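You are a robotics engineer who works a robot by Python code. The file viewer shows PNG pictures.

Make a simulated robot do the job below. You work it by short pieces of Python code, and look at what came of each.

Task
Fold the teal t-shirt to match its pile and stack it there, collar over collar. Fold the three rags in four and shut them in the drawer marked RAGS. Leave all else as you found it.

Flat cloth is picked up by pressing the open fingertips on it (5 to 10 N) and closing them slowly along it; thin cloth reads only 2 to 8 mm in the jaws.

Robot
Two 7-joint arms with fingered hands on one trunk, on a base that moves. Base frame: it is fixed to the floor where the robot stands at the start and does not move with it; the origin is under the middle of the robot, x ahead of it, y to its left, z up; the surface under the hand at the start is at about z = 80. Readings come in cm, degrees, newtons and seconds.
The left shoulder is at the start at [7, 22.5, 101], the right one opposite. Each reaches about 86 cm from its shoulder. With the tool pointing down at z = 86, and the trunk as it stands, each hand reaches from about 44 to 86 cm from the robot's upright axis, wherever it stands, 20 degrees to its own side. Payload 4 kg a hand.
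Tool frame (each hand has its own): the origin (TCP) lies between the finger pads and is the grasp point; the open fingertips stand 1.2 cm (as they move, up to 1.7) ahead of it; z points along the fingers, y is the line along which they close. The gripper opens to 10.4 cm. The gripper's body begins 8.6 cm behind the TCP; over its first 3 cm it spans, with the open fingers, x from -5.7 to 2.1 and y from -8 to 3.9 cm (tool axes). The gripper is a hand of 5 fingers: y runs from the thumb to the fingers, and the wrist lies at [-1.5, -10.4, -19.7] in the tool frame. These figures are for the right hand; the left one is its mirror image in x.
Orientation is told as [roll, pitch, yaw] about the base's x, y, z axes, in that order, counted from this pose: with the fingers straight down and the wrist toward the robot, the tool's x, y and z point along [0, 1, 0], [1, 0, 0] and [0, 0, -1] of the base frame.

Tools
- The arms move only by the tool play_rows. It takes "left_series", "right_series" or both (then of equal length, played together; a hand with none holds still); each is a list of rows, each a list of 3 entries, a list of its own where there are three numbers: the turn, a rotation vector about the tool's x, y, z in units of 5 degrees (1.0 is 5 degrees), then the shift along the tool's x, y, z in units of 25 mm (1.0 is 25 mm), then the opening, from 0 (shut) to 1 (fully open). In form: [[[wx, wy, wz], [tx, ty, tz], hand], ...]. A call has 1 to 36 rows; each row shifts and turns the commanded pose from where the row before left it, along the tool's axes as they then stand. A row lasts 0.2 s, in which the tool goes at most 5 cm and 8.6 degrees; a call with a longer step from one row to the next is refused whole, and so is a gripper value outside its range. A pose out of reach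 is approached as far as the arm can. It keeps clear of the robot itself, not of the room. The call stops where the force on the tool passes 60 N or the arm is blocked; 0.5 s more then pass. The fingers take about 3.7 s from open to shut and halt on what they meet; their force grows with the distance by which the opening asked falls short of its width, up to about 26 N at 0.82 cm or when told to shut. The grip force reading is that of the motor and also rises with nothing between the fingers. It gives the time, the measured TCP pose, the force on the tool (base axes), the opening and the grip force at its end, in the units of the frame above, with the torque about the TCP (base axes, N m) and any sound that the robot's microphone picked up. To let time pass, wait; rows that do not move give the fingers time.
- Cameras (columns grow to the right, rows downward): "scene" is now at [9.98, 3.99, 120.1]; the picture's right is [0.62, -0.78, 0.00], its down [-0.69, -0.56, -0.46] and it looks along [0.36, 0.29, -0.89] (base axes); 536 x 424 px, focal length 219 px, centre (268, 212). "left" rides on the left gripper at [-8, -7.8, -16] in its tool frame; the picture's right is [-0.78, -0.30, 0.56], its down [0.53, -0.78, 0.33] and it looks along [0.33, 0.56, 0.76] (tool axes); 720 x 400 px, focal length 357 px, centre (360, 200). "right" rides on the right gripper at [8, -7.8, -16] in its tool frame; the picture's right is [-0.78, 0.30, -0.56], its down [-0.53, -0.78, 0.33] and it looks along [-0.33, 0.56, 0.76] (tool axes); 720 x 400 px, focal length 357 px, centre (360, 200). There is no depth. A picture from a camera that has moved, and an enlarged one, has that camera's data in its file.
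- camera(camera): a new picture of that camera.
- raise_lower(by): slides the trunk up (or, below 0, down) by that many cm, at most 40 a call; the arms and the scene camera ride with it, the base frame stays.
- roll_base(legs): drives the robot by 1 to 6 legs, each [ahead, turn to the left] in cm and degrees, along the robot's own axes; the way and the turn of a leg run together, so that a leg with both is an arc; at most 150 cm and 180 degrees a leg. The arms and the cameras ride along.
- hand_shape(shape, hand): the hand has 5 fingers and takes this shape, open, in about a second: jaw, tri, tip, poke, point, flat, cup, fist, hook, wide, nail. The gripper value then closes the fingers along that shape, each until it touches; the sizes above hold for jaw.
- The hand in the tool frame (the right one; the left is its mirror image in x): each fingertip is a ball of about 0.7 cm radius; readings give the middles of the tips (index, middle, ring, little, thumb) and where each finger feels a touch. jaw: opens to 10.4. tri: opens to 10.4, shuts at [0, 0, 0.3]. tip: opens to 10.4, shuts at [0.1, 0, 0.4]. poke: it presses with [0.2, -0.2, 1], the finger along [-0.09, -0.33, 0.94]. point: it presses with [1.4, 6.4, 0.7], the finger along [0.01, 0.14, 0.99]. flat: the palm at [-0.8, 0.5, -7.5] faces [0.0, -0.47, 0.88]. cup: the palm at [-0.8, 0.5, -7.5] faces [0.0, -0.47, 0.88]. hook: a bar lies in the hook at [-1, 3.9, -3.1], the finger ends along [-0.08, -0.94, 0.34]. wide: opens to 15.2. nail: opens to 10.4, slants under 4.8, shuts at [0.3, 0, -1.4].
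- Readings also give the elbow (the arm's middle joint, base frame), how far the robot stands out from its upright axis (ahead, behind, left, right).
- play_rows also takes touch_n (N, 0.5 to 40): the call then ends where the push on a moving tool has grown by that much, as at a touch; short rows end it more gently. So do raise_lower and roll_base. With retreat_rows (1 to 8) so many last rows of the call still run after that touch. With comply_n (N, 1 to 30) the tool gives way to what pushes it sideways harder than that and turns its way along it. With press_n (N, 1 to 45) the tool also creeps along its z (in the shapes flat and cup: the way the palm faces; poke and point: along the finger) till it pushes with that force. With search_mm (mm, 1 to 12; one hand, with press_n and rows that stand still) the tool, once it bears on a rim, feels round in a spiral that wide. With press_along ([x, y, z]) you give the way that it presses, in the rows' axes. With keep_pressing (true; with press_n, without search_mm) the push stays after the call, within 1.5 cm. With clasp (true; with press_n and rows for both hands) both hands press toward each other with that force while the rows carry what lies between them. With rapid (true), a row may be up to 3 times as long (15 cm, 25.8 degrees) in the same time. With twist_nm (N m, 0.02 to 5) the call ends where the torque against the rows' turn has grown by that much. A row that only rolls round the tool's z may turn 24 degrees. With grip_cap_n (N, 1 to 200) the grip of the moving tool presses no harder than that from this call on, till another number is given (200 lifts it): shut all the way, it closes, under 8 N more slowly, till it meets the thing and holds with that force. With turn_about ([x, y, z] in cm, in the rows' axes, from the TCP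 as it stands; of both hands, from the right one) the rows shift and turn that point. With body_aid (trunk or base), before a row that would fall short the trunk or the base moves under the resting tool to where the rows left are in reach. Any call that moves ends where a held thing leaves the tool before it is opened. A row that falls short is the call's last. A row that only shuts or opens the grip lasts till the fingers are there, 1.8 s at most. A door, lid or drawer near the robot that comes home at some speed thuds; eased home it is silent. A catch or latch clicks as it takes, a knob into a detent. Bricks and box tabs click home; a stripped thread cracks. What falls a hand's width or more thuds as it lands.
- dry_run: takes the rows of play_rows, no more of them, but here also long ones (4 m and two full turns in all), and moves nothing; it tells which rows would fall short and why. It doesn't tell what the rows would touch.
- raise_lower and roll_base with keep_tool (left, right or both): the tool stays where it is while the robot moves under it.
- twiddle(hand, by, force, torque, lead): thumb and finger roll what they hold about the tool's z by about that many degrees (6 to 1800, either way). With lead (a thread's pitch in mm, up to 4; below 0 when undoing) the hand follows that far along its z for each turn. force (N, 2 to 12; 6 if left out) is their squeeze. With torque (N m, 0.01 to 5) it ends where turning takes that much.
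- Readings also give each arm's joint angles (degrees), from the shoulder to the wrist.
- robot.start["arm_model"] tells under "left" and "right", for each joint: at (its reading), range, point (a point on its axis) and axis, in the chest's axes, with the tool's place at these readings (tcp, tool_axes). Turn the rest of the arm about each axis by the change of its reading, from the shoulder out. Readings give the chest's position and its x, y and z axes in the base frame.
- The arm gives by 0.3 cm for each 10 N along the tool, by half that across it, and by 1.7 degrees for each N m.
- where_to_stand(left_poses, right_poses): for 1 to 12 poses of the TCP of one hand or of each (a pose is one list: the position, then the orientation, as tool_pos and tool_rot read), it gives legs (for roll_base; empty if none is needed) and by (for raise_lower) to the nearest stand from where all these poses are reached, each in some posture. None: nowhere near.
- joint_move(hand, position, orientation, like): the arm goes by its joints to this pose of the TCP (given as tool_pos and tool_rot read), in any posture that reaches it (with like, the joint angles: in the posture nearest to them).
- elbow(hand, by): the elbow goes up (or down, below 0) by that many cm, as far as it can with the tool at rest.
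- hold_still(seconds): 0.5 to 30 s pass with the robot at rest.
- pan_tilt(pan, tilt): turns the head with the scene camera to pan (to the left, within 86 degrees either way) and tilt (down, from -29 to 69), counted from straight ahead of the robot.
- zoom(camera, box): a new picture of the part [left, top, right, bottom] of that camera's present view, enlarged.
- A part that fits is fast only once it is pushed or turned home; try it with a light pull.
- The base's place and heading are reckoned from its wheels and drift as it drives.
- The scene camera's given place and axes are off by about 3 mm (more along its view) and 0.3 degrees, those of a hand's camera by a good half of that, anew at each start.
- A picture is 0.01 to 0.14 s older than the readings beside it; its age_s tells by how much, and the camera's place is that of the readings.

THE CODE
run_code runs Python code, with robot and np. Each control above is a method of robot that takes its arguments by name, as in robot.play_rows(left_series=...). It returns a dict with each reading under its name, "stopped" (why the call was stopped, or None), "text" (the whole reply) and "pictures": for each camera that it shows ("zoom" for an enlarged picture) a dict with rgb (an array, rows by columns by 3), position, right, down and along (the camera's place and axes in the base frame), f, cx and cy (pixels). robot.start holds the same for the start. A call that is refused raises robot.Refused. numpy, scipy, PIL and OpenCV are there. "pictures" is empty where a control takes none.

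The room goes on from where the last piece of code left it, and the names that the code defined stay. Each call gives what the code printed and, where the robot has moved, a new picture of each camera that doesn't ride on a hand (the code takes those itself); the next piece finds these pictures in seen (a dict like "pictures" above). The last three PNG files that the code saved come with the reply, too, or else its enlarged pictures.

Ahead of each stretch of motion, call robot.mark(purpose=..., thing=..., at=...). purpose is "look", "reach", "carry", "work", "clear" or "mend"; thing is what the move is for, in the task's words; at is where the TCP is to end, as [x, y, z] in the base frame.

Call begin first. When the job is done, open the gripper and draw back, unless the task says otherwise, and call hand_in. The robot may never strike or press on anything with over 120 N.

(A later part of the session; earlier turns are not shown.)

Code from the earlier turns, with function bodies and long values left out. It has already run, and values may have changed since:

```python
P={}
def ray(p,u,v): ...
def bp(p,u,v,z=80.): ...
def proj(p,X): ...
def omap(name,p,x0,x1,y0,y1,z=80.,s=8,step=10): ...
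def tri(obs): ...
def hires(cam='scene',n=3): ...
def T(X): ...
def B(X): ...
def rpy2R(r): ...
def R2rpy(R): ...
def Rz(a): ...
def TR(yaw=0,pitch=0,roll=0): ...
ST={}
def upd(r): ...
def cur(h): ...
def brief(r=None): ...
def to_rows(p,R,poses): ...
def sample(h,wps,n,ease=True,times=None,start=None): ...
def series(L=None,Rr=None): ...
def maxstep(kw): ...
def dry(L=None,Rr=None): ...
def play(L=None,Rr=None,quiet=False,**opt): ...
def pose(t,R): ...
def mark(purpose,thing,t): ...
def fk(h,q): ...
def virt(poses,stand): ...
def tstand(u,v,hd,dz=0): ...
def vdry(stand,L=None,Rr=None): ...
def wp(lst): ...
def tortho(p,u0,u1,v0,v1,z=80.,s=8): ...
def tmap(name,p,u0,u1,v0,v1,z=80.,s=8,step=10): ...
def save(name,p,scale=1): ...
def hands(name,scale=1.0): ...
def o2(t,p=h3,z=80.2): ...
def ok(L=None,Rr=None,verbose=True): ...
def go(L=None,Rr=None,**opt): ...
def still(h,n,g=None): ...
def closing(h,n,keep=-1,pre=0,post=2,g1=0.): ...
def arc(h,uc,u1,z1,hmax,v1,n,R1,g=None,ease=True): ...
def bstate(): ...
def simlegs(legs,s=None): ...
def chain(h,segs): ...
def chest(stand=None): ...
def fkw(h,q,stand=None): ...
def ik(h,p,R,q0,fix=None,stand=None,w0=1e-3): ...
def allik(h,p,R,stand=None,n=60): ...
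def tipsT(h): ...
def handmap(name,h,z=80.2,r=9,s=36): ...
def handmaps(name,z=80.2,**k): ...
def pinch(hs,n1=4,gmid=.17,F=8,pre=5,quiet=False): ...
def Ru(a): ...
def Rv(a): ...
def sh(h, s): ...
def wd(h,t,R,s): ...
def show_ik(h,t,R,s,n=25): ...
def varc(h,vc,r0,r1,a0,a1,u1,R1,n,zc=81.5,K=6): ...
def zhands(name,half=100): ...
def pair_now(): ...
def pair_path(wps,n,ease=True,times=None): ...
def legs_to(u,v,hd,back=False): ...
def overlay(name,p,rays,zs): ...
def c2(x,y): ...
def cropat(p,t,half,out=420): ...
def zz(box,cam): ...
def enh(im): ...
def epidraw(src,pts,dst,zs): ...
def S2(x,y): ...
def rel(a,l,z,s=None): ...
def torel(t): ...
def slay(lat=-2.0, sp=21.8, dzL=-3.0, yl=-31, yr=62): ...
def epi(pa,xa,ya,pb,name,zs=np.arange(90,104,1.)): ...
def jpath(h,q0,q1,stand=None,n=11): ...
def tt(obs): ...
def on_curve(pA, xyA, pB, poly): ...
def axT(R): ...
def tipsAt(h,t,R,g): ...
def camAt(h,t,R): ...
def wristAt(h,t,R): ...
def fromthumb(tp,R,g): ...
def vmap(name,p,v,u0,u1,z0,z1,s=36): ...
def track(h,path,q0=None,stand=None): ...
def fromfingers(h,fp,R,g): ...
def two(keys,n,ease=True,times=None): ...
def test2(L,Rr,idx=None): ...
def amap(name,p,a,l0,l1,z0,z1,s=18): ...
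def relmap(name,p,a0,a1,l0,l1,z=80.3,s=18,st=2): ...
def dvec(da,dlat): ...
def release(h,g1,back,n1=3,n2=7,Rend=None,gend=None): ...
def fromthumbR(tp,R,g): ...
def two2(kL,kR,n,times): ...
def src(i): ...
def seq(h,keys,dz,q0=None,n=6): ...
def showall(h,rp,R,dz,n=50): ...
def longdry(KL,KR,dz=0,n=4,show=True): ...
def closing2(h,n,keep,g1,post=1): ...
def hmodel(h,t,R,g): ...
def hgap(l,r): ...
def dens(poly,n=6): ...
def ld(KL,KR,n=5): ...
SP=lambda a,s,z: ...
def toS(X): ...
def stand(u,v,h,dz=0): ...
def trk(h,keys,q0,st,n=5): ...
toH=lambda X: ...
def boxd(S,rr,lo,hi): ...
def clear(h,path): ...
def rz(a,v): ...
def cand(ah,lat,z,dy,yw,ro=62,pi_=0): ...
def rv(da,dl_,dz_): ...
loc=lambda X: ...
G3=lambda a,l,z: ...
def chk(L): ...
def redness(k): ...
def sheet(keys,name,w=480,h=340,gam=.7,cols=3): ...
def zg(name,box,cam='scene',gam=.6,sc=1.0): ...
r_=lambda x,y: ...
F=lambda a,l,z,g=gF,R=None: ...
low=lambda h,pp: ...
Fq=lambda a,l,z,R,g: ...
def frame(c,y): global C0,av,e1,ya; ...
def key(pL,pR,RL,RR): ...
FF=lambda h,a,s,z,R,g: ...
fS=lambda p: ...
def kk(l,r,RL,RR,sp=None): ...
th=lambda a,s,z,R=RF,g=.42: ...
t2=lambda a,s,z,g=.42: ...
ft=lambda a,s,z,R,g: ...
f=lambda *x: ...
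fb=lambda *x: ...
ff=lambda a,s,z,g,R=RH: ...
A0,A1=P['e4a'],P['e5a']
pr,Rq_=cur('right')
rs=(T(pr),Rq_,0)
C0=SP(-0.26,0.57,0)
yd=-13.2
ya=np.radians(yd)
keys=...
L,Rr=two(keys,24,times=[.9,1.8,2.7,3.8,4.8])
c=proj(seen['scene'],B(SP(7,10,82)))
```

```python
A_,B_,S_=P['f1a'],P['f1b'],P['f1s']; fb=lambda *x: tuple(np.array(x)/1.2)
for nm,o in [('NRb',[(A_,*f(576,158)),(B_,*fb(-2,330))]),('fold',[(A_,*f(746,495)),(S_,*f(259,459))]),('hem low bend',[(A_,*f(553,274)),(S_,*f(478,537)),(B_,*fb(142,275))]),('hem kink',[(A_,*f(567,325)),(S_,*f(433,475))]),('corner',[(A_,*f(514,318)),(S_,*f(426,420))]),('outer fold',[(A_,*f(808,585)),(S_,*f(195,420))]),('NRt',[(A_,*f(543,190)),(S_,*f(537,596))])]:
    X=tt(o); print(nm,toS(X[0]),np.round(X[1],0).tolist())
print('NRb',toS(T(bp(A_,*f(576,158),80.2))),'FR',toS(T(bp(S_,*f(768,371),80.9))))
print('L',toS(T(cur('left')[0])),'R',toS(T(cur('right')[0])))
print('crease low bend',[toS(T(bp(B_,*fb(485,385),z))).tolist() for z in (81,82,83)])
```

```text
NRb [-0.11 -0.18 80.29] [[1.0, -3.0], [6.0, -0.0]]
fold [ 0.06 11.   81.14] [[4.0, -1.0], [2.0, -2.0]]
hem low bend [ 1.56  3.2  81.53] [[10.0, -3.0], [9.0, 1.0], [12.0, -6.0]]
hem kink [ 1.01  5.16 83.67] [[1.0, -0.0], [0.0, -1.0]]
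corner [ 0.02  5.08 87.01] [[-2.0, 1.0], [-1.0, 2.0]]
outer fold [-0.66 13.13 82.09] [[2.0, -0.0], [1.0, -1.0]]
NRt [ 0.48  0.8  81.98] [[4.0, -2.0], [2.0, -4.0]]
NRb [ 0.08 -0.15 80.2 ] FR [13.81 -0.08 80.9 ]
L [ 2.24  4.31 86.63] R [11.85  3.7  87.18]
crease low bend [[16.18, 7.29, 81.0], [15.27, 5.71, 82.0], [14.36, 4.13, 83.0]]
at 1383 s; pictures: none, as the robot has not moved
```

```python
keys=[kk((2.3,7.5,90.2),(11.8,7.0,91.0),TR(yd-87,0,22),TR(yd+91,37,0)),
      kk((2.3,12.5,92.4),(11.7,12.3,93.4),TR(yd-89,8,24),TR(yd+88,31,0)),
      kk((2.3,17.8,88.6),(11.5,17.8,89.6),TR(yd-89,14,24),TR(yd+84,27,0))]
L,Rr=two(keys,14)
print(test2(L,Rr),[hgap((T(a[0]),a[1],0),(T(b[0]),b[1],0))[0] for a,b in zip(L,Rr)][::3])
mark('mend','red rag',T(Rr[-1][0]))
r=go(L,Rr)
zg('f2a',[260,80,620,400],'left',gam=.6,sc=1.5)
c=proj(seen['scene'],B(SP(7,11,83))); pz=zg('f2s',[int(c[0]-46),int(c[1]-38),int(c[0]+46),int(c[1]+38)],gam=.65,sc=1.5)
```

```text
left [[108, 48, -117, 102, -54, 40, 104], [102, 57, -108, 94, -41, 50, 85], [96, 59, -105, 87, -34, 55, 75], [92, 59, -104, 82, -30, 58, 69]] elb z [116, 114, 112, 110] maxerr 0.0
right [[65, 18, -67, 70, 117, -35, -57], [76, 9, -76, 63, 110, -33, -41], [78, 2, -80, 54, 108, -31, -37], [77, -3, -81, 48, 107, -30, -37]] elb z [97, 103, 104, 103] maxerr 0.0
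True [np.float64(3.9), np.float64(3.9), np.float64(4.0), np.float64(4.0), np.float64(3.9)]
t 1386.1 stopped None base [-2.72, 8.63, 24.2] chest z 110.49
  left T [56.28 36.01 88.62] rot [  23.9  -13.9 -102.3] F [-0.2, -0.8, -1.2] w 0.31 ff 17.0 elb [ 24.  60. 110.] q [91, 59, -103, 82, -31, 58, 69]
  right T [65.27 34.   89.71] rot [  0.1 -27.4  70.8] F [1.6, 1.5, 1.0] w 0.03 ff 18.2 elb [ 41.  -8. 103.] q [77, -3, -80, 48, 106, -30, -37]
  > left joints allow a turn about the tool's z of: [320.0, -70.0]
  > right joints allow a turn about the tool's z of: [0.0, -20.0]
at 1386 s; pictures: scene, f2a.png, f2s.png
```

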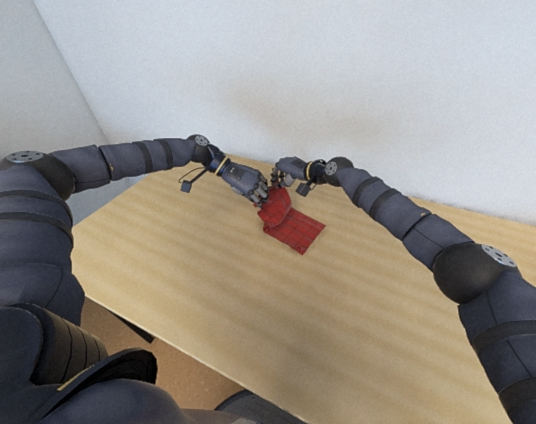

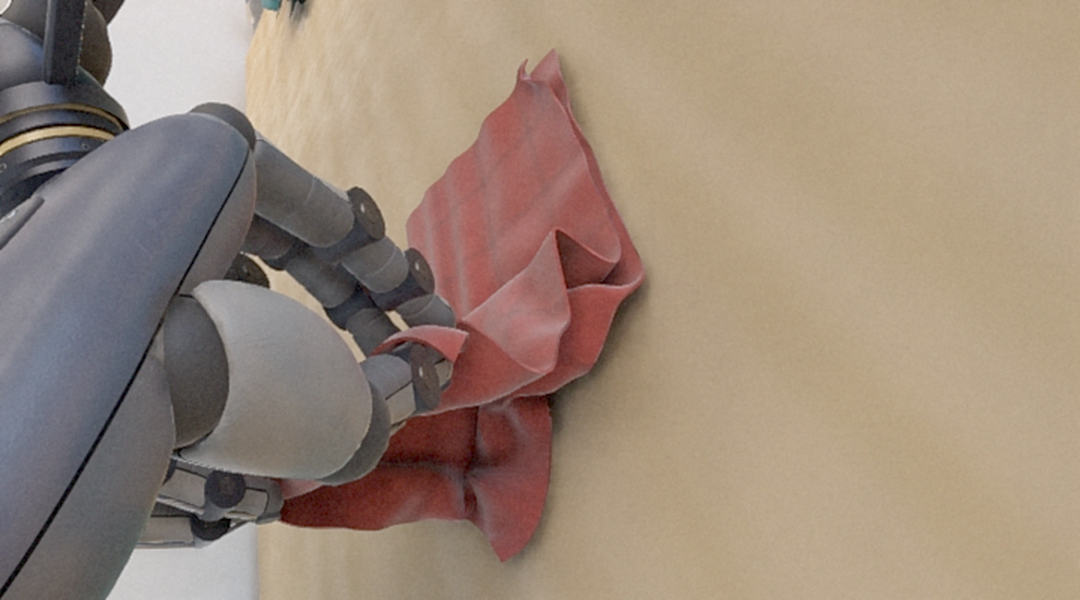

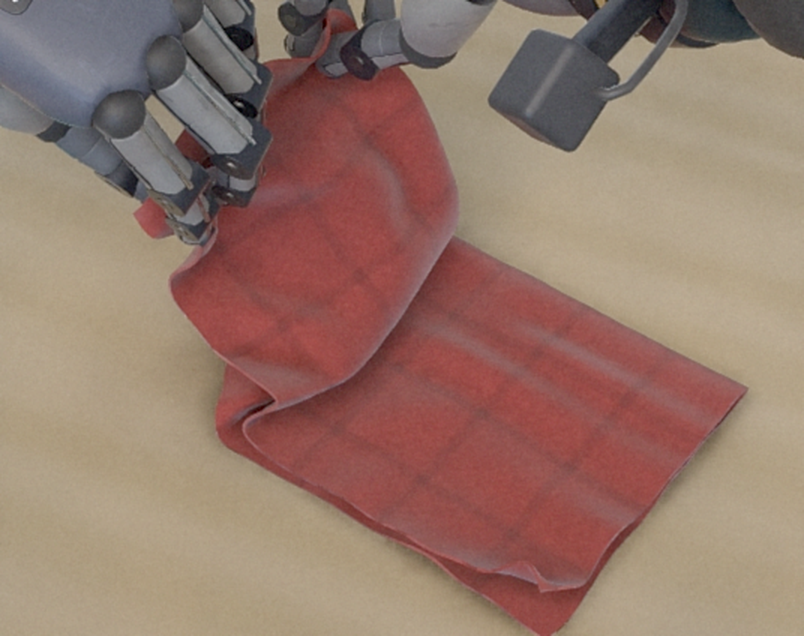

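```python
for sR,yR,pR in [(23,62,18),(23,55,12),(24.5,55,12),(24.5,48,8)]:
    keys=[kk((2.0,21.0,89.8),(11.2,20.8,90.6),TR(yd-89,18,24),TR((71+yR)/2,(27+pR)/2,0)),
          kk((1.8,sR+.3,86.5),(11.0,sR,87.3),TR(yd-87,26,24),TR(yR,pR,0))]
    L,Rr=two(keys,10)
    print(sR,yR,test2(L,Rr,[4,9]),min(hgap((T(a[0]),a[1],0),(T(b[0]),b[1],0))[0] for a,b in zip(L,Rr)))
```

```text
NOT OK ["right hand would fall short: row 10 (row 10: the arm would meet the robot's body; short by 0.4 cm and 0.0 degrees; the last pose is in reach with the trunk moved by -5.0 cm; with body_aid the robot looks for a place from which the rows are in reach)"]
left [[89, 60, -101, 74, -25, 66, 64], [81, 58, -98, 65, -17, 71, 56]] elb z [109, 107] maxerr 0.0
right [[82, -12, -85, 38, 102, -31, -26], [81, -22, -86, 22, 102, -33, -28]] elb z [106, 105] maxerr 0.01
23 62 False 3.9
NOT OK ["right hand would fall short: row 9, 10 (row 9: the arm would meet the robot's body; short by 1.0 cm and 2.0 degrees; no clear posture reaches the last pose from here; it does with the base 10.0 cm ahead and 0.0 to the left; it does with the tool turned by [29.0, -7.0, 0.0] degrees about the base axes; with body_aid the robot looks for a place from which the rows are in reach)"]
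left [[90, 60, -101, 75, -26, 66, 65], [81, 58, -98, 65, -17, 71, 56]] elb z [110, 107] maxerr 0.0
right [[85, -12, -89, 39, 99, -31, -16], [83, -23, -91, 25, 91, -36, -7]] elb z [107, 107] maxerr 0.72
23 55 False 3.9
NOT OK ["right hand would fall short: row 8, 9, 10 (row 8: the arm would meet the robot's body; short by 1.4 cm and 3.0 degrees; no clear posture reaches the last pose from here; it does with the base 10.0 cm ahead and 0.0 to the left; with body_aid the robot looks for a place from which the rows are in reach)"]
left [[90, 60, -101, 75, -26, 66, 65], [81, 58, -98, 61, -16, 74, 55]] elb z [109, 107] maxerr 0.0
right [[85, -13, -90, 39, 99, -32, -16], [83, -23, -90, 26, 88, -35, -4]] elb z [107, 106] maxerr 1.86
24.5 55 False 3.9
NOT OK ["right hand would fall short: row 7, 8, 9, 10 (row 7: the arm would meet the robot's body; short by 0.4 cm and 1.0 degrees; no clear posture reaches the last pose from here; it does with the base 10.0 cm ahead and 0.0 to the left; with body_aid the robot looks for a place from which the rows are in reach)"]
left [[90, 60, -101, 75, -26, 66, 65], [81, 58, -98, 61, -16, 74, 55]] elb z [110, 107] maxerr 0.0
right [[87, -13, -93, 40, 95, -32, -7], [84, -23, -90, 29, 77, -39, 12]] elb z [108, 107] maxerr 2.64
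24.5 48 False 3.3
at 1386 s; pictures: scene
```

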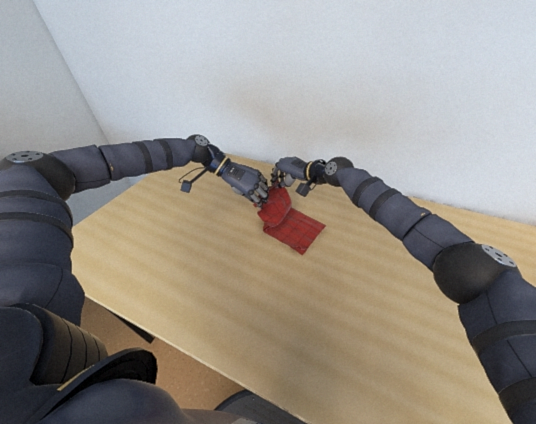

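```python
best=None
for sR,yR,pR in [(24.5,72,40),(24,70,36),(23.3,70,36),(23,68,32)]:
    keys=[kk((2.0,21.0,89.8),(11.2,20.8,90.6),TR(yd-89,18,24),TR((71+yR)/2,(27+pR)/2,0)),
          kk((1.8,sR-.3,85.8),(11.0,sR,86.6),TR(yd-87,28,24),TR(yR,pR,0))]
    L,Rr=two(keys,10)
    g_=test2(L,Rr,[4,9]); print(sR,yR,pR,g_,min(hgap((T(a[0]),a[1],0),(T(b[0]),b[1],0))[0] for a,b in zip(L,Rr)),low('left',L),low('right',Rr))
    if g_: best=(L,Rr); break
if best:
    r=go(*best)
    zg('f3a',[260,80,620,400],'left',gam=.6,sc=1.5)
    c=proj(seen['scene'],B(SP(7,14,82))); pz=zg('f3s',[int(c[0]-50),int(c[1]-42),int(c[0]+50),int(c[1]+42)],gam=.65,sc=1.5)
```

```text
NOT OK ["right hand would fall short: row 9, 10 (row 9: the arm would meet the robot's body; short by 0.4 cm and 0.0 degrees; the last pose is in reach with the trunk moved by -5.0 cm; with body_aid the robot looks for a place from which the rows are in reach)"]
left [[88, 60, -100, 73, -24, 67, 63], [79, 57, -98, 61, -15, 74, 54]] elb z [109, 106] maxerr 0.0
right [[73, -10, -71, 39, 111, -29, -53], [70, -23, -56, 14, 126, -34, -87]] elb z [101, 101] maxerr 0.17
24.5 72 40 False 3.7 84.4 85.1
left [[89, 60, -100, 73, -24, 67, 64], [79, 57, -98, 62, -15, 73, 55]] elb z [109, 106] maxerr 0.0
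right [[75, -10, -74, 40, 109, -28, -46], [69, -20, -62, 23, 116, -29, -70]] elb z [102, 100] maxerr 0.02
24 70 36 True 3.7 84.4 85.1
t 1389.2 stopped None base [-2.72, 8.63, 24.2] chest z 110.52
  left T [57.17 41.96 85.76] rot [ 23.9 -27.8 -99.8] F [-0.7, 0.2, 1.2] w 0.3 ff 17.1 elb [ 24.  60. 107.] q [79, 58, -98, 62, -15, 73, 55]
  right T [66.26 40.03 86.63] rot [  0.  -35.7  70.1] F [0.8, 0.5, 0.2] w 0.03 ff 18.2 elb [ 37.   1. 102.] q [72, -19, -72, 22, 128, -28, -72]
  > left joints allow a turn about the tool's z of: [360.0, -280.0]
  > right joints allow a turn about the tool's z of: [0.0, 0.0]
at 1389 s; pictures: scene, f3a.png, f3s.png
```

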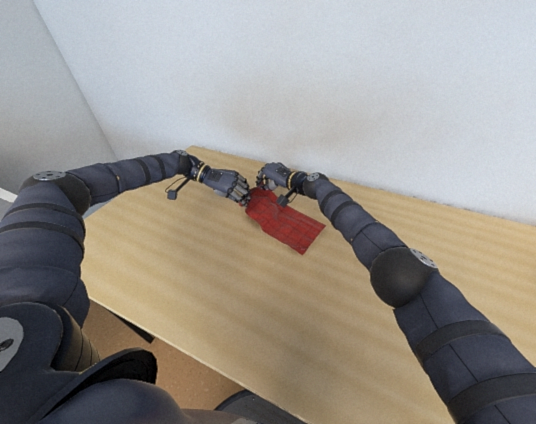

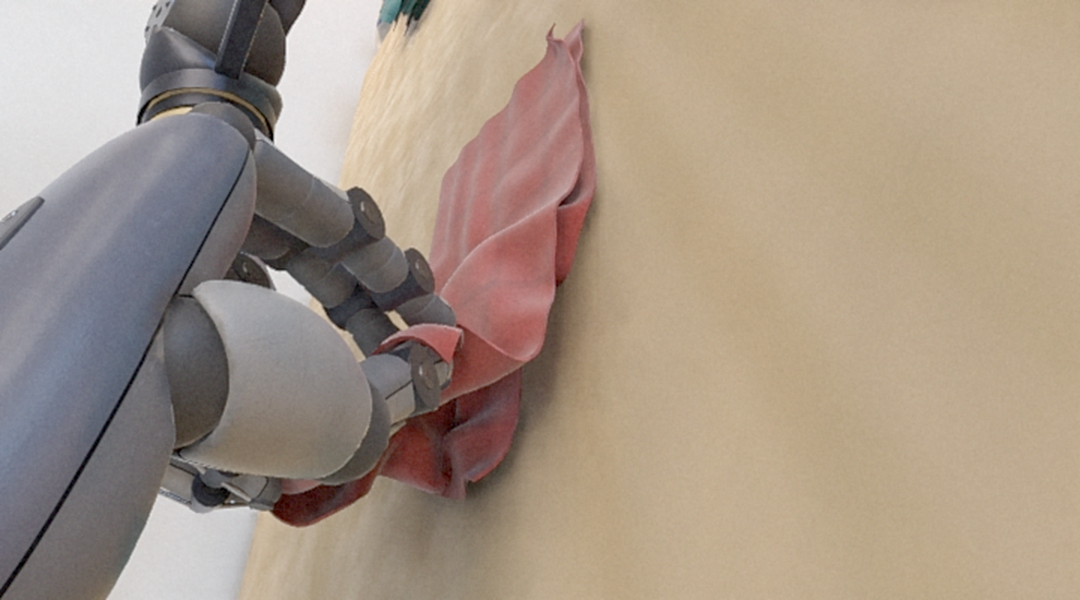

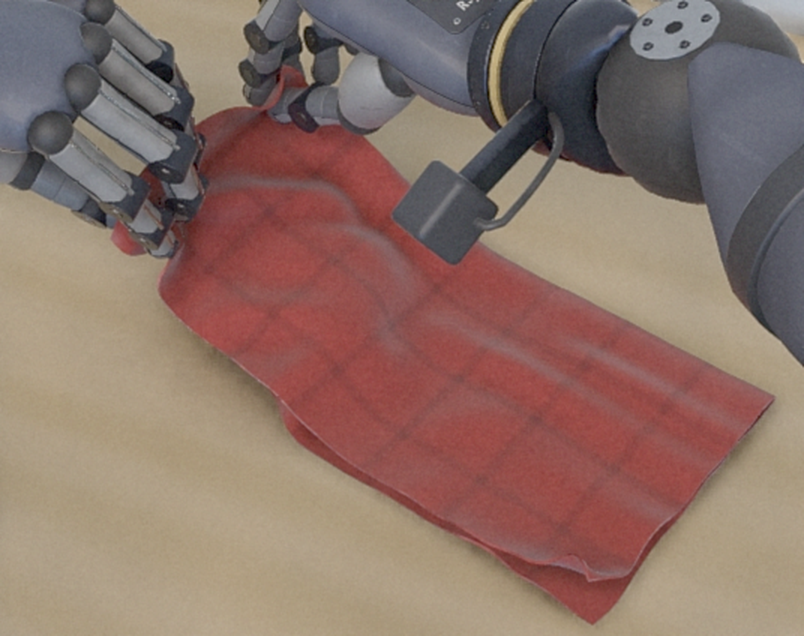

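```python
keys=[kk((2.0,19.3,89.0),(11.3,19.2,89.8),TR(yd-88,18,24),TR(73,34,0)),
      kk((2.2,14.5,90.4),(11.7,14.0,91.4),TR(yd-88,6,23),TR(yd+89,35,0)),
      kk((2.3,9.3,86.8),(11.8,8.6,87.6),TR(yd-87,-10,20),TR(yd+91,41,0)),
      kk((2.3,5.2,83.9),(11.8,4.6,84.6),TR(yd-86,-26,16),TR(yd+92,44,0))]
L,Rr=two(keys,21,times=[1,2,3.1,4.1])
print(test2(L,Rr),[hgap((T(a[0]),a[1],0),(T(b[0]),b[1],0))[0] for a,b in zip(L,Rr)][::3],low('left',L),low('right',Rr))
mark('work','red rag',SP(11.8,1.5,82.9))
r=go(L,Rr)
zg('f4a',[200,100,620,400],'left',gam=.6,sc=1.5)
zg('f4b',[60,60,480,400],'right',gam=.7,sc=1.2)
c=proj(seen['scene'],B(SP(7,10,82))); pz=zg('f4s',[int(c[0]-42),int(c[1]-34),int(c[0]+42),int(c[1]+34)],gam=.65,sc=1.5)
```

```text
left [[88, 60, -101, 78, -26, 62, 66], [101, 56, -109, 94, -45, 50, 87], [109, 41, -123, 101, -68, 42, 116], [112, 28, -129, 101, -76, 43, 133]] elb z [109, 113, 118, 120] maxerr 0.01
right [[75, -5, -81, 44, 125, -26, -56], [74, 8, -79, 59, 126, -28, -57], [62, 15, -68, 64, 130, -33, -74], [56, 18, -64, 65, 133, -36, -80]] elb z [102, 102, 95, 93] maxerr 0.01
True [np.float64(3.8), np.float64(3.8), np.float64(3.9), np.float64(4.0), np.float64(3.9), np.float64(3.7), np.float64(3.7)] 82.4 83.1
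t 1393.9 stopped None base [-2.72, 8.63, 24.2] chest z 110.5
  left T [53.36 23.7  84.  ] rot [ 16.3  25.9 -99.3] F [0.5, 1.3, 0.3] w 0.17 ff 16.8 elb [ 34.  48. 120.] q [110, 30, -125, 101, -79, 46, 134]
  right T [62.43 21.06 84.6 ] rot [  0.3 -44.1  78.6] F [1.1, 1.9, 0.7] w 0.03 ff 18.1 elb [ 36. -20.  94.] q [57, 18, -65, 66, 134, -35, -81]
  > left joints allow a turn about the tool's z of: [320.0, -20.0]
  > right joints allow a turn about the tool's z of: [60.0, -60.0]
at 1394 s; pictures: scene, f4a.png, f4b.png, f4s.png
```

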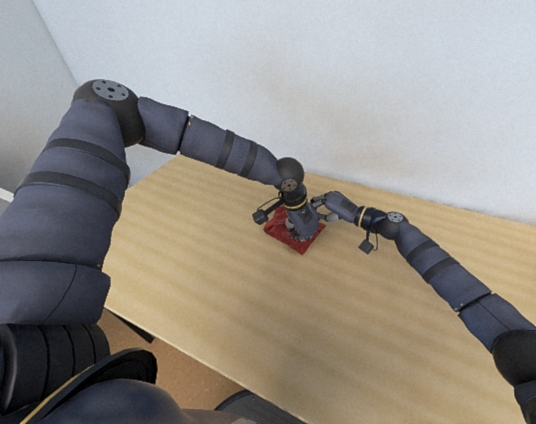

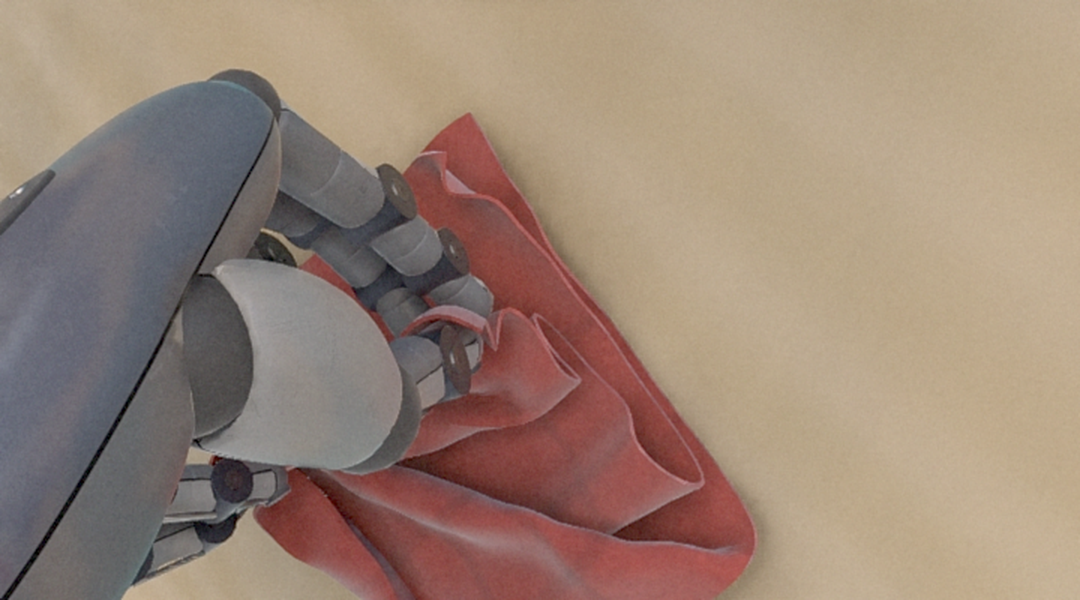

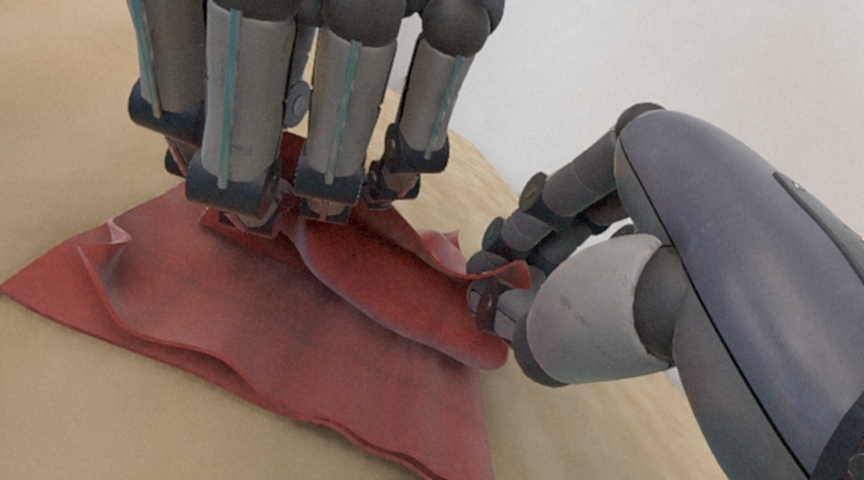

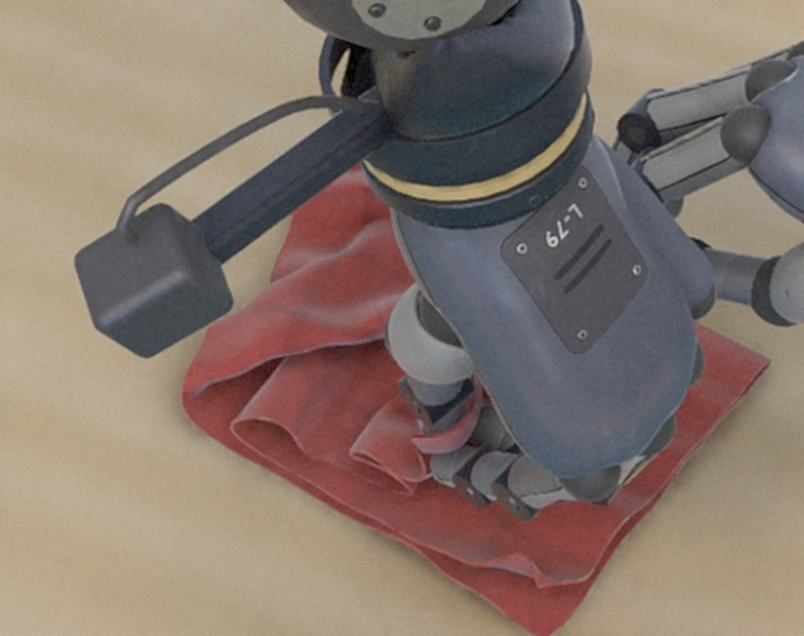

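```python
A_,B_,S_=P['f4a'],P['f4b'],P['f4s']
for nm,o in [('NRb',[(A_,*f(469,113)),(B_,*fb(0,290))]),('fold',[(A_,*f(703,484)),(S_,*f(231,428))]),('z1',[(A_,*f(534,315)),(S_,*f(414,492)),(B_,*fb(200,221))]),('z2',[(A_,*f(581,379)),(S_,*f(351,452))]),('corner',[(A_,*f(488,318)),(S_,*f(412,440))]),('outer fold',[(A_,*f(756,545)),(S_,*f(183,402))])]:
    X=tt(o); print(nm,toS(X[0]),np.round(X[1],0).tolist())
print('NRb',toS(T(bp(A_,*f(469,113),80.2))),'FR',toS(T(bp(S_,*f(770,361),80.9))))
print('L',toS(T(cur('left')[0])),'R',toS(T(cur('right')[0])))
print('crease low bend',[toS(T(bp(B_,*fb(500,368),z))).tolist() for z in (81,82,83)])
```

```text
NRb [-0.05 -0.38 80.04] [[2.0, -5.0], [12.0, -0.0]]
fold [ 0.32 12.28 80.89] [[4.0, 0.0], [3.0, -1.0]]
z1 [ 1.77  5.99 80.61] [[5.0, -3.0], [3.0, 4.0], [10.0, -3.0]]
z2 [ 0.87  8.04 82.25] [[1.0, -0.0], [1.0, -1.0]]
corner [-0.12  5.33 85.68] [[0.0, -0.0], [0.0, -0.0]]
outer fold [ 0.24 14.29 80.73] [[3.0, 1.0], [2.0, -0.0]]
NRb [ 0.1  -0.22 80.2 ] FR [13.77 -0.15 80.9 ]
L [ 2.25  5.09 84.  ] R [11.68  4.59 84.6 ]
crease low bend [[14.71, 5.95, 81.0], [13.63, 4.02, 82.0], [12.54, 2.1, 83.0]]
at 1394 s; pictures: none, as the robot has not moved
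```

```python
RL5=TR(yd-86,-32,15)
Ra,Rb,Rc=TR(yd-86,-22,13),TR(yd-88,-10,10),TR(yd-90,-3,8)
L=chain('left',[([(SP(2.1,3.0,83.2),RL5,0),(SP(2.0,1.5,82.6),RL5,0)],6),([(fromthumb(SP(2.0,2.5,82.8),Ra,.22),Ra,.22)],6),
   ([(fromthumb(SP(1.6,1.0,82.3),Rb,.26),Rb,.26),(fromthumb(SP(0.4,-1.3,82.1),Rc,.26),Rc,.26)],7),([(SP(-0.8,-3.8,85),Rc,.26),(SP(-0.8,-1.5,88),TR(yd-90,2,12),.3)],5)])
Rr=chain('right',[([(SP(11.6,3.7,84.3),TR(yd+92,44,0),0)],6)]); Rr+=[Rr[-1]]*(len(L)-6)
print(test2(L,Rr),min(hgap((T(a[0]),a[1],a[2]),(T(b[0]),b[1],0))[0] for a,b in zip(L,Rr)),low('left',L))
mark('clear','red rag',T(L[-1][0]))
r=go(L,Rr)
zg('f5a',[200,130,620,400],'left',gam=.6,sc=1.5)
zg('f5b',[60,60,480,400],'right',gam=.7,sc=1.2)
```

```text
left [[110, 21, -126, 100, -82, 47, 143], [105, 27, -121, 98, -75, 44, 134], [96, 33, -112, 97, -62, 43, 119], [99, 42, -108, 104, -58, 45, 116]] elb z [119, 117, 112, 113] maxerr 0.0
right [[56, 20, -65, 67, 134, -36, -81], [56, 20, -65, 67, 134, -36, -81], [56, 20, -65, 67, 134, -36, -81], [56, 20, -65, 67, 134, -36, -81]] elb z [93, 93, 93, 93] maxerr 0.0
True 1.3 80.4
t 1399.3 stopped None base [-2.72, 8.63, 24.2] chest z 110.5
  left T [48.85 18.12 88.08] rot [  11.9   -2.1 -103. ] F [-0.8, -0.6, -1.4] w 3.0 ff 0.0 elb [ 31.  54. 114.] q [99, 42, -107, 104, -58, 45, 116]
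  right T [62.18 20.2  84.29] rot [ -0.3 -43.9  78.9] F [2.4, 1.6, 0.3] w 0.03 ff 18.0 elb [ 36. -21.  94.] q [56, 20, -65, 67, 133, -36, -81]
  > left joints allow a turn about the tool's z of: [320.0, -20.0]
  > right joints allow a turn about the tool's z of: [60.0, -70.0]
at 1399 s; pictures: scene, f5a.png, f5b.png
```

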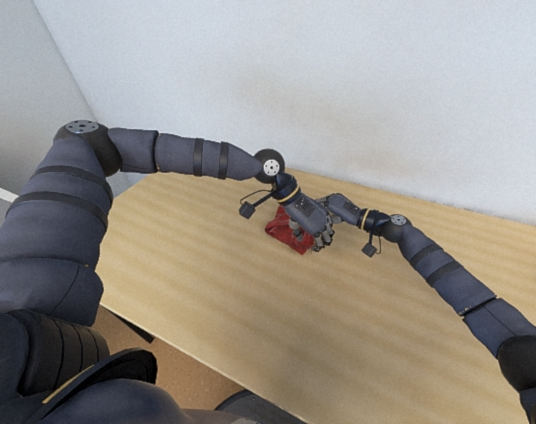

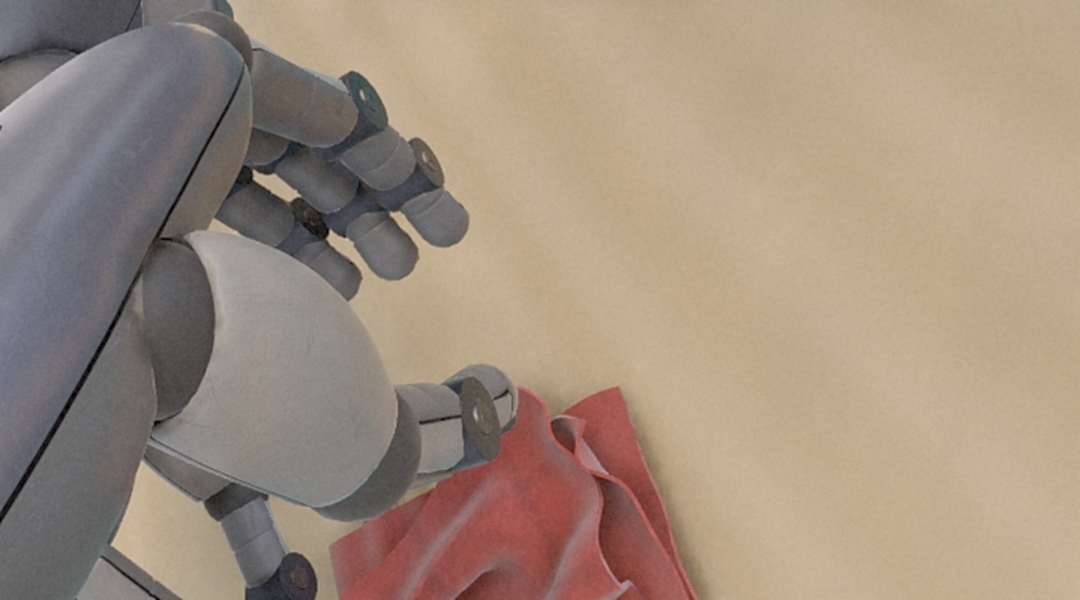

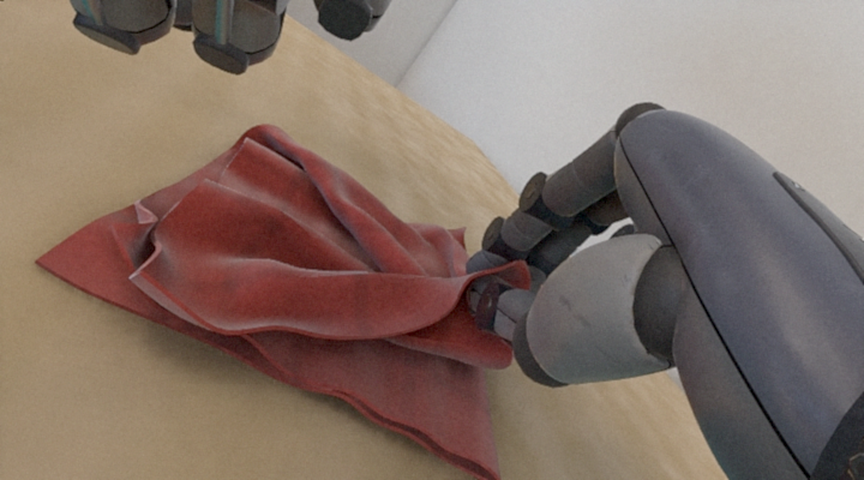

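```python
mark('reach','red rag',SP(11,14,83))
L=sample('left',[(SP(0.3,6,90),TR(yd-89,8,16),.34),(SP(2.5,16,90),TR(-101,18,22),.42),(SP(4.5,23,87.3),TR(-103,27,27),.45)],13)
print(test2(L,None))
r=go(L,None)
zg('f6a',[300,120,560,380],'left',gam=.6,sc=1.5)
c=proj(seen['scene'],B(SP(7,8,82))); pz=zg('f6s',[int(c[0]-40),int(c[1]-32),int(c[0]+40),int(c[1]+32)],gam=.65,sc=1.5)
```

```text
left [[95, 52, -102, 100, -50, 50, 102], [88, 58, -95, 90, -40, 56, 84], [81, 58, -90, 73, -28, 66, 67], [75, 53, -87, 58, -22, 75, 57]] elb z [112, 109, 107, 105] maxerr 0.01
True
t 1402.4 stopped None base [-2.72, 8.63, 24.2] chest z 110.5
  left T [59.73 40.5  87.29] rot [  26.9  -27.1 -103.2] F [0.2, -1.2, -0.5] w 4.49 ff 0.0 elb [ 26.  58. 105.] q [76, 53, -87, 57, -22, 76, 57]
  right T [62.21 20.16 84.28] rot [ -0.3 -44.   78.9] F [2.7, 2.4, -0.1] w 0.03 ff 18.0 elb [ 36. -21.  94.] q [56, 20, -65, 67, 133, -36, -81]
  > left joints allow a turn about the tool's z of: [360.0, -280.0]
at 1402 s; pictures: scene, f6a.png, f6s.png
```

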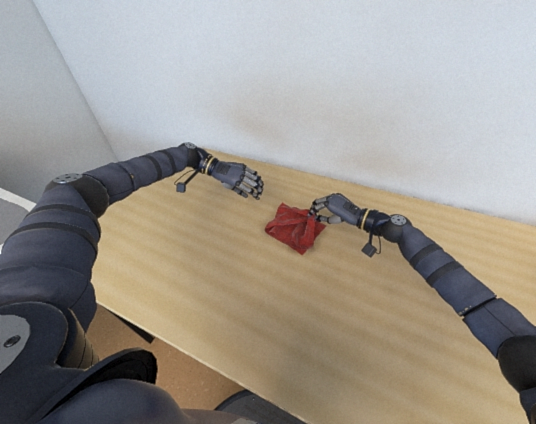

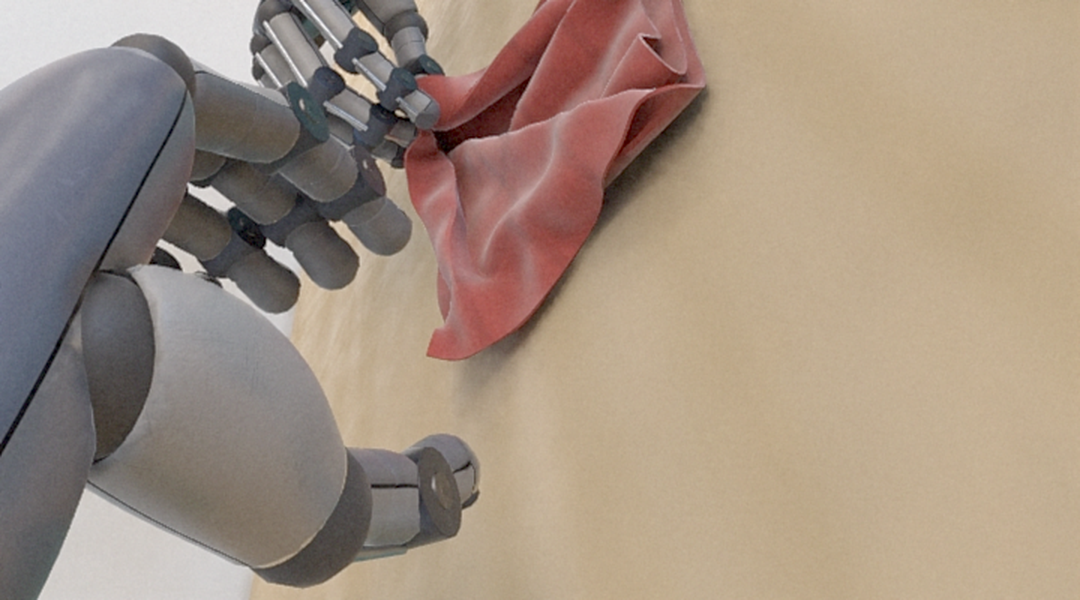

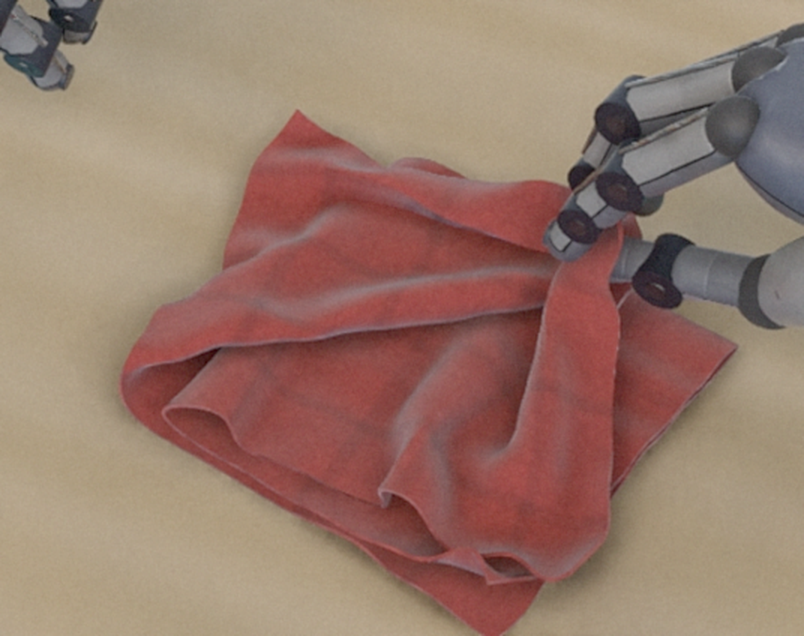

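```python
A_,S_=P['f6a'],P['f6s']
X=tt([(A_,*f(427,356)),(S_,*f(298,109))]); print('No',toS(X[0]),np.round(X[1],0).tolist())
hemS=np.array([(298,109),(275,135),(252,165),(243,205),(226,245),(224,270),(190,296),(157,310)])/1.5
for xy in [(460,359),(490,345),(520,325),(555,280),(585,240),(602,195)]:
    o=on_curve(A_,f(*xy),S_,hemS); print('hem',xy,round(o[0],1),toS(o[1]))
eS=np.array([(298,109),(320,128),(355,148),(385,168),(420,172),(465,180),(530,182),(565,187)])/1.5
for xy in [(433,332),(444,324),(438,295),(438,260),(425,230),(408,190)]:
    o=on_curve(A_,f(*xy),S_,eS); print('edge',xy,round(o[0],1),toS(o[1]))
for nm,xy,z in [('M',(405,158),81),('H',(121,390),80.8),('innerH',(163,412),80.9),('FR',(738,346),80.9),('Ni',(570,578),81.5)]: print(nm,toS(T(bp(S_,*f(*xy),z))))
```

```text
No [12.95 16.35 82.5 ] [[1.0, -0.0], [0.0, -1.0]]
hem (460, 359) 0.3 [12.03 16.68 81.64]
hem (490, 345) 0.4 [10.74 16.66 81.19]
hem (520, 325) 0.3 [ 9.68 16.18 80.62]
hem (555, 280) 0.3 [ 7.71 15.47 80.48]
hem (585, 240) 0.3 [ 6.03 14.91 80.43]
hem (602, 195) 0.2 [ 4.18 14.78 81.1 ]
edge (433, 332) 0.2 [12.63 15.49 82.54]
edge (444, 324) 0.1 [13.08 14.5  81.88]
edge (438, 295) 0.2 [12.42 13.83 82.57]
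edge (438, 260) 0.2 [11.92 12.57 82.95]
edge (425, 230) 0.1 [14.79  8.18 82.38]
edge (408, 190) 0.1 [ 9.59 12.19 85.56]
M [14.53 12.85 81.  ]
H [ 0.27 14.   80.8 ]
innerH [ 0.3  12.36 80.9 ]
FR [13.79 -0.3  80.9 ]
Ni [ 2.18 -0.89 81.5 ]
at 1402 s; pictures: none, as the robot has not moved
```

```python
RF2=TR(-104,42,30)
t2=lambda a,s,z,g=.42:(fromthumb(SP(a,s,z),RF2,g),RF2,g)
L=chain('left',[([t2(10.3,20.0,82.6),t2(12.0,17.9,81.05)],9),([t2(11.9,16.2,81.0),t2(11.4,15.0,81.1)],5)])
pr,Rq_=cur('right'); rs=(T(pr),Rq_,0); print(test2(L,None),min(hgap((T(a[0]),a[1],a[2]),rs)[0] for a in L),low('left',L))
r=go(L,None)
print([toS(t).round(1).tolist() for t in tipsT('left')])
zg('f7a',[320,240,480,390],'left',gam=.55,sc=1.5)
c=proj(seen['scene'],B(SP(11,14,82))); pz=zg('f7s',[int(c[0]-20),int(c[1]-16),int(c[0]+20),int(c[1]+16)],gam=.65,sc=1.5)
```

```text
left [[71, 44, -84, 46, -15, 79, 54], [68, 34, -82, 34, -11, 83, 51], [67, 33, -82, 36, -11, 79, 50], [66, 36, -82, 45, -11, 74, 51]] elb z [102, 99, 99, 99] maxerr 0.0
True 4.5 80.2
t 1405.6 stopped None base [-2.72, 8.63, 24.2] chest z 110.5
  left T [63.91 29.25 83.22] rot [  30.   -41.6 -104. ] F [0.3, -0.7, 1.3] w 4.39 ff 0.1 elb [31. 51. 99.] q [66, 36, -81, 45, -12, 73, 51]
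  right T [62.2  20.17 84.28] rot [ -0.3 -44.   78.9] F [1.5, 0.4, -0.7] w 0.03 ff 18.0 elb [ 36. -21.  94.] q [56, 20, -65, 67, 133, -36, -81]
  > left_touch: [-, -, -, -, [-0.39, -3.38, 1.17]]
  > left joints allow a turn about the tool's z of: [360.0, -260.0]
[[10.9, 10.3, 84.7], [12.4, 10.9, 85.2], [13.7, 11.5, 86.2], [14.3, 12.6, 87.7], [11.5, 15.0, 81.0]]
at 1406 s; pictures: scene, f7a.png, f7s.png
```

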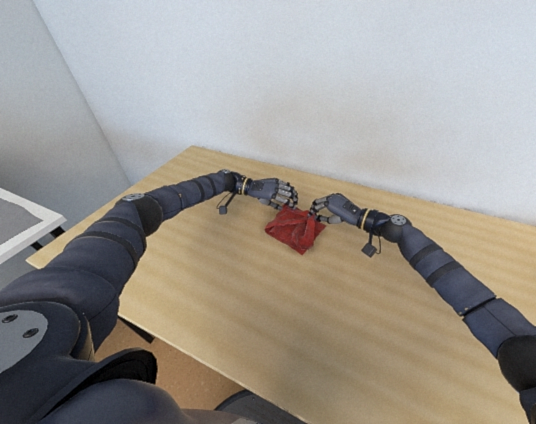

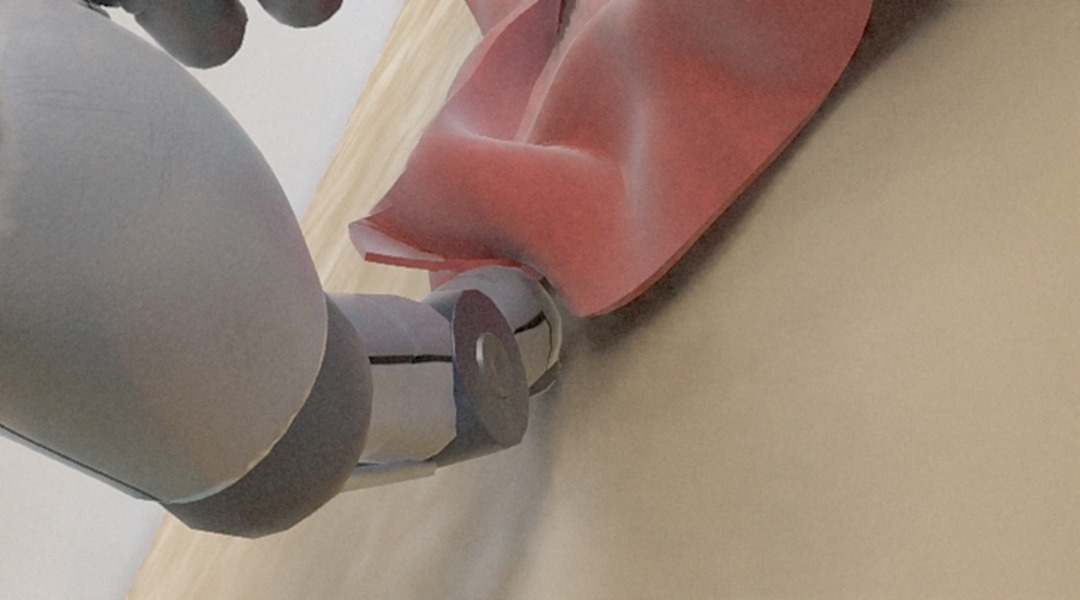

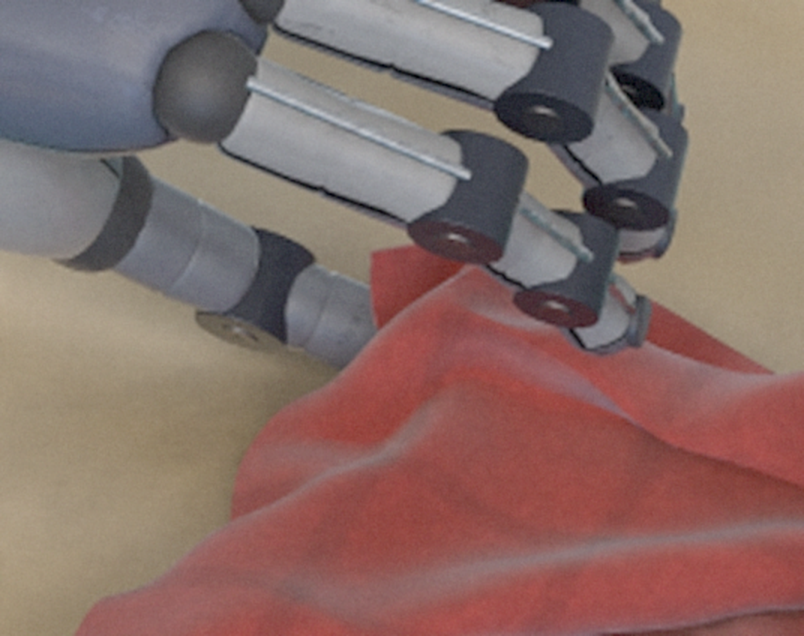

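```python
RF3=TR(-104,32,27)
L=chain('left',[([ft(11.5,14.9,81.7,RF3,.32)],4),([ft(11.4,14.5,82.3,RF3,.16)],4),([ft(11.3,14.2,82.6,RF3,0)],5)]); L+=[L[-1]]*3
pr,Rq_=cur('right'); rs=(T(pr),Rq_,0); print(test2(L,None),min(hgap((T(a[0]),a[1],a[2]),rs)[0] for a in L))
r=go(L,None,grip_cap_n=17)
print([toS(t).round(1).tolist() for t in tipsT('left')],np.round(ST['left_fingertips'],2)[[0,1,4]])
zg('f8a',[320,220,480,370],'left',gam=.55,sc=1.5)
c=proj(seen['scene'],B(SP(10,11,83))); pz=zg('f8s',[int(c[0]-24),int(c[1]-20),int(c[0]+24),int(c[1]+20)],gam=.65,sc=1.5)
```

```text
left [[71, 38, -86, 49, -19, 70, 56], [71, 38, -86, 49, -19, 70, 55], [71, 38, -86, 48, -19, 71, 55], [71, 38, -86, 48, -19, 71, 55]] elb z [101, 101, 101, 101] maxerr 0.0
True 4.5
t 1410.4 stopped None base [-2.72, 8.63, 24.2] chest z 110.5
  left T [63.95 30.03 83.24] rot [  26.9  -32.5 -103.7] F [1.9, -0.8, 0.8] w 0.72 ff 16.8 elb [ 31.  52. 102.] q [70, 38, -85, 48, -19, 71, 55]
  right T [62.21 20.18 84.28] rot [ -0.3 -44.   78.9] F [1.4, 0.6, -0.7] w 0.03 ff 17.9 elb [ 36. -21.  94.] q [56, 20, -65, 67, 133, -36, -81]
  > left_mean force: [1.99, -0.74, 0.83]
  > right_mean force: [1.38, 0.56, -0.67]
  > left joints allow a turn about the tool's z of: [360.0, -260.0]
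[[10.8, 12.3, 83.4], [12.1, 13.0, 84.0], [13.7, 13.7, 84.7], [14.4, 14.5, 86.2], [11.0, 13.8, 83.1]] [[-0.52  1.24  0.44]
 [ 1.03  0.99  0.27]
 [-0.14 -0.13 -0.03]]
at 1410 s; pictures: scene, f8a.png, f8s.png
```

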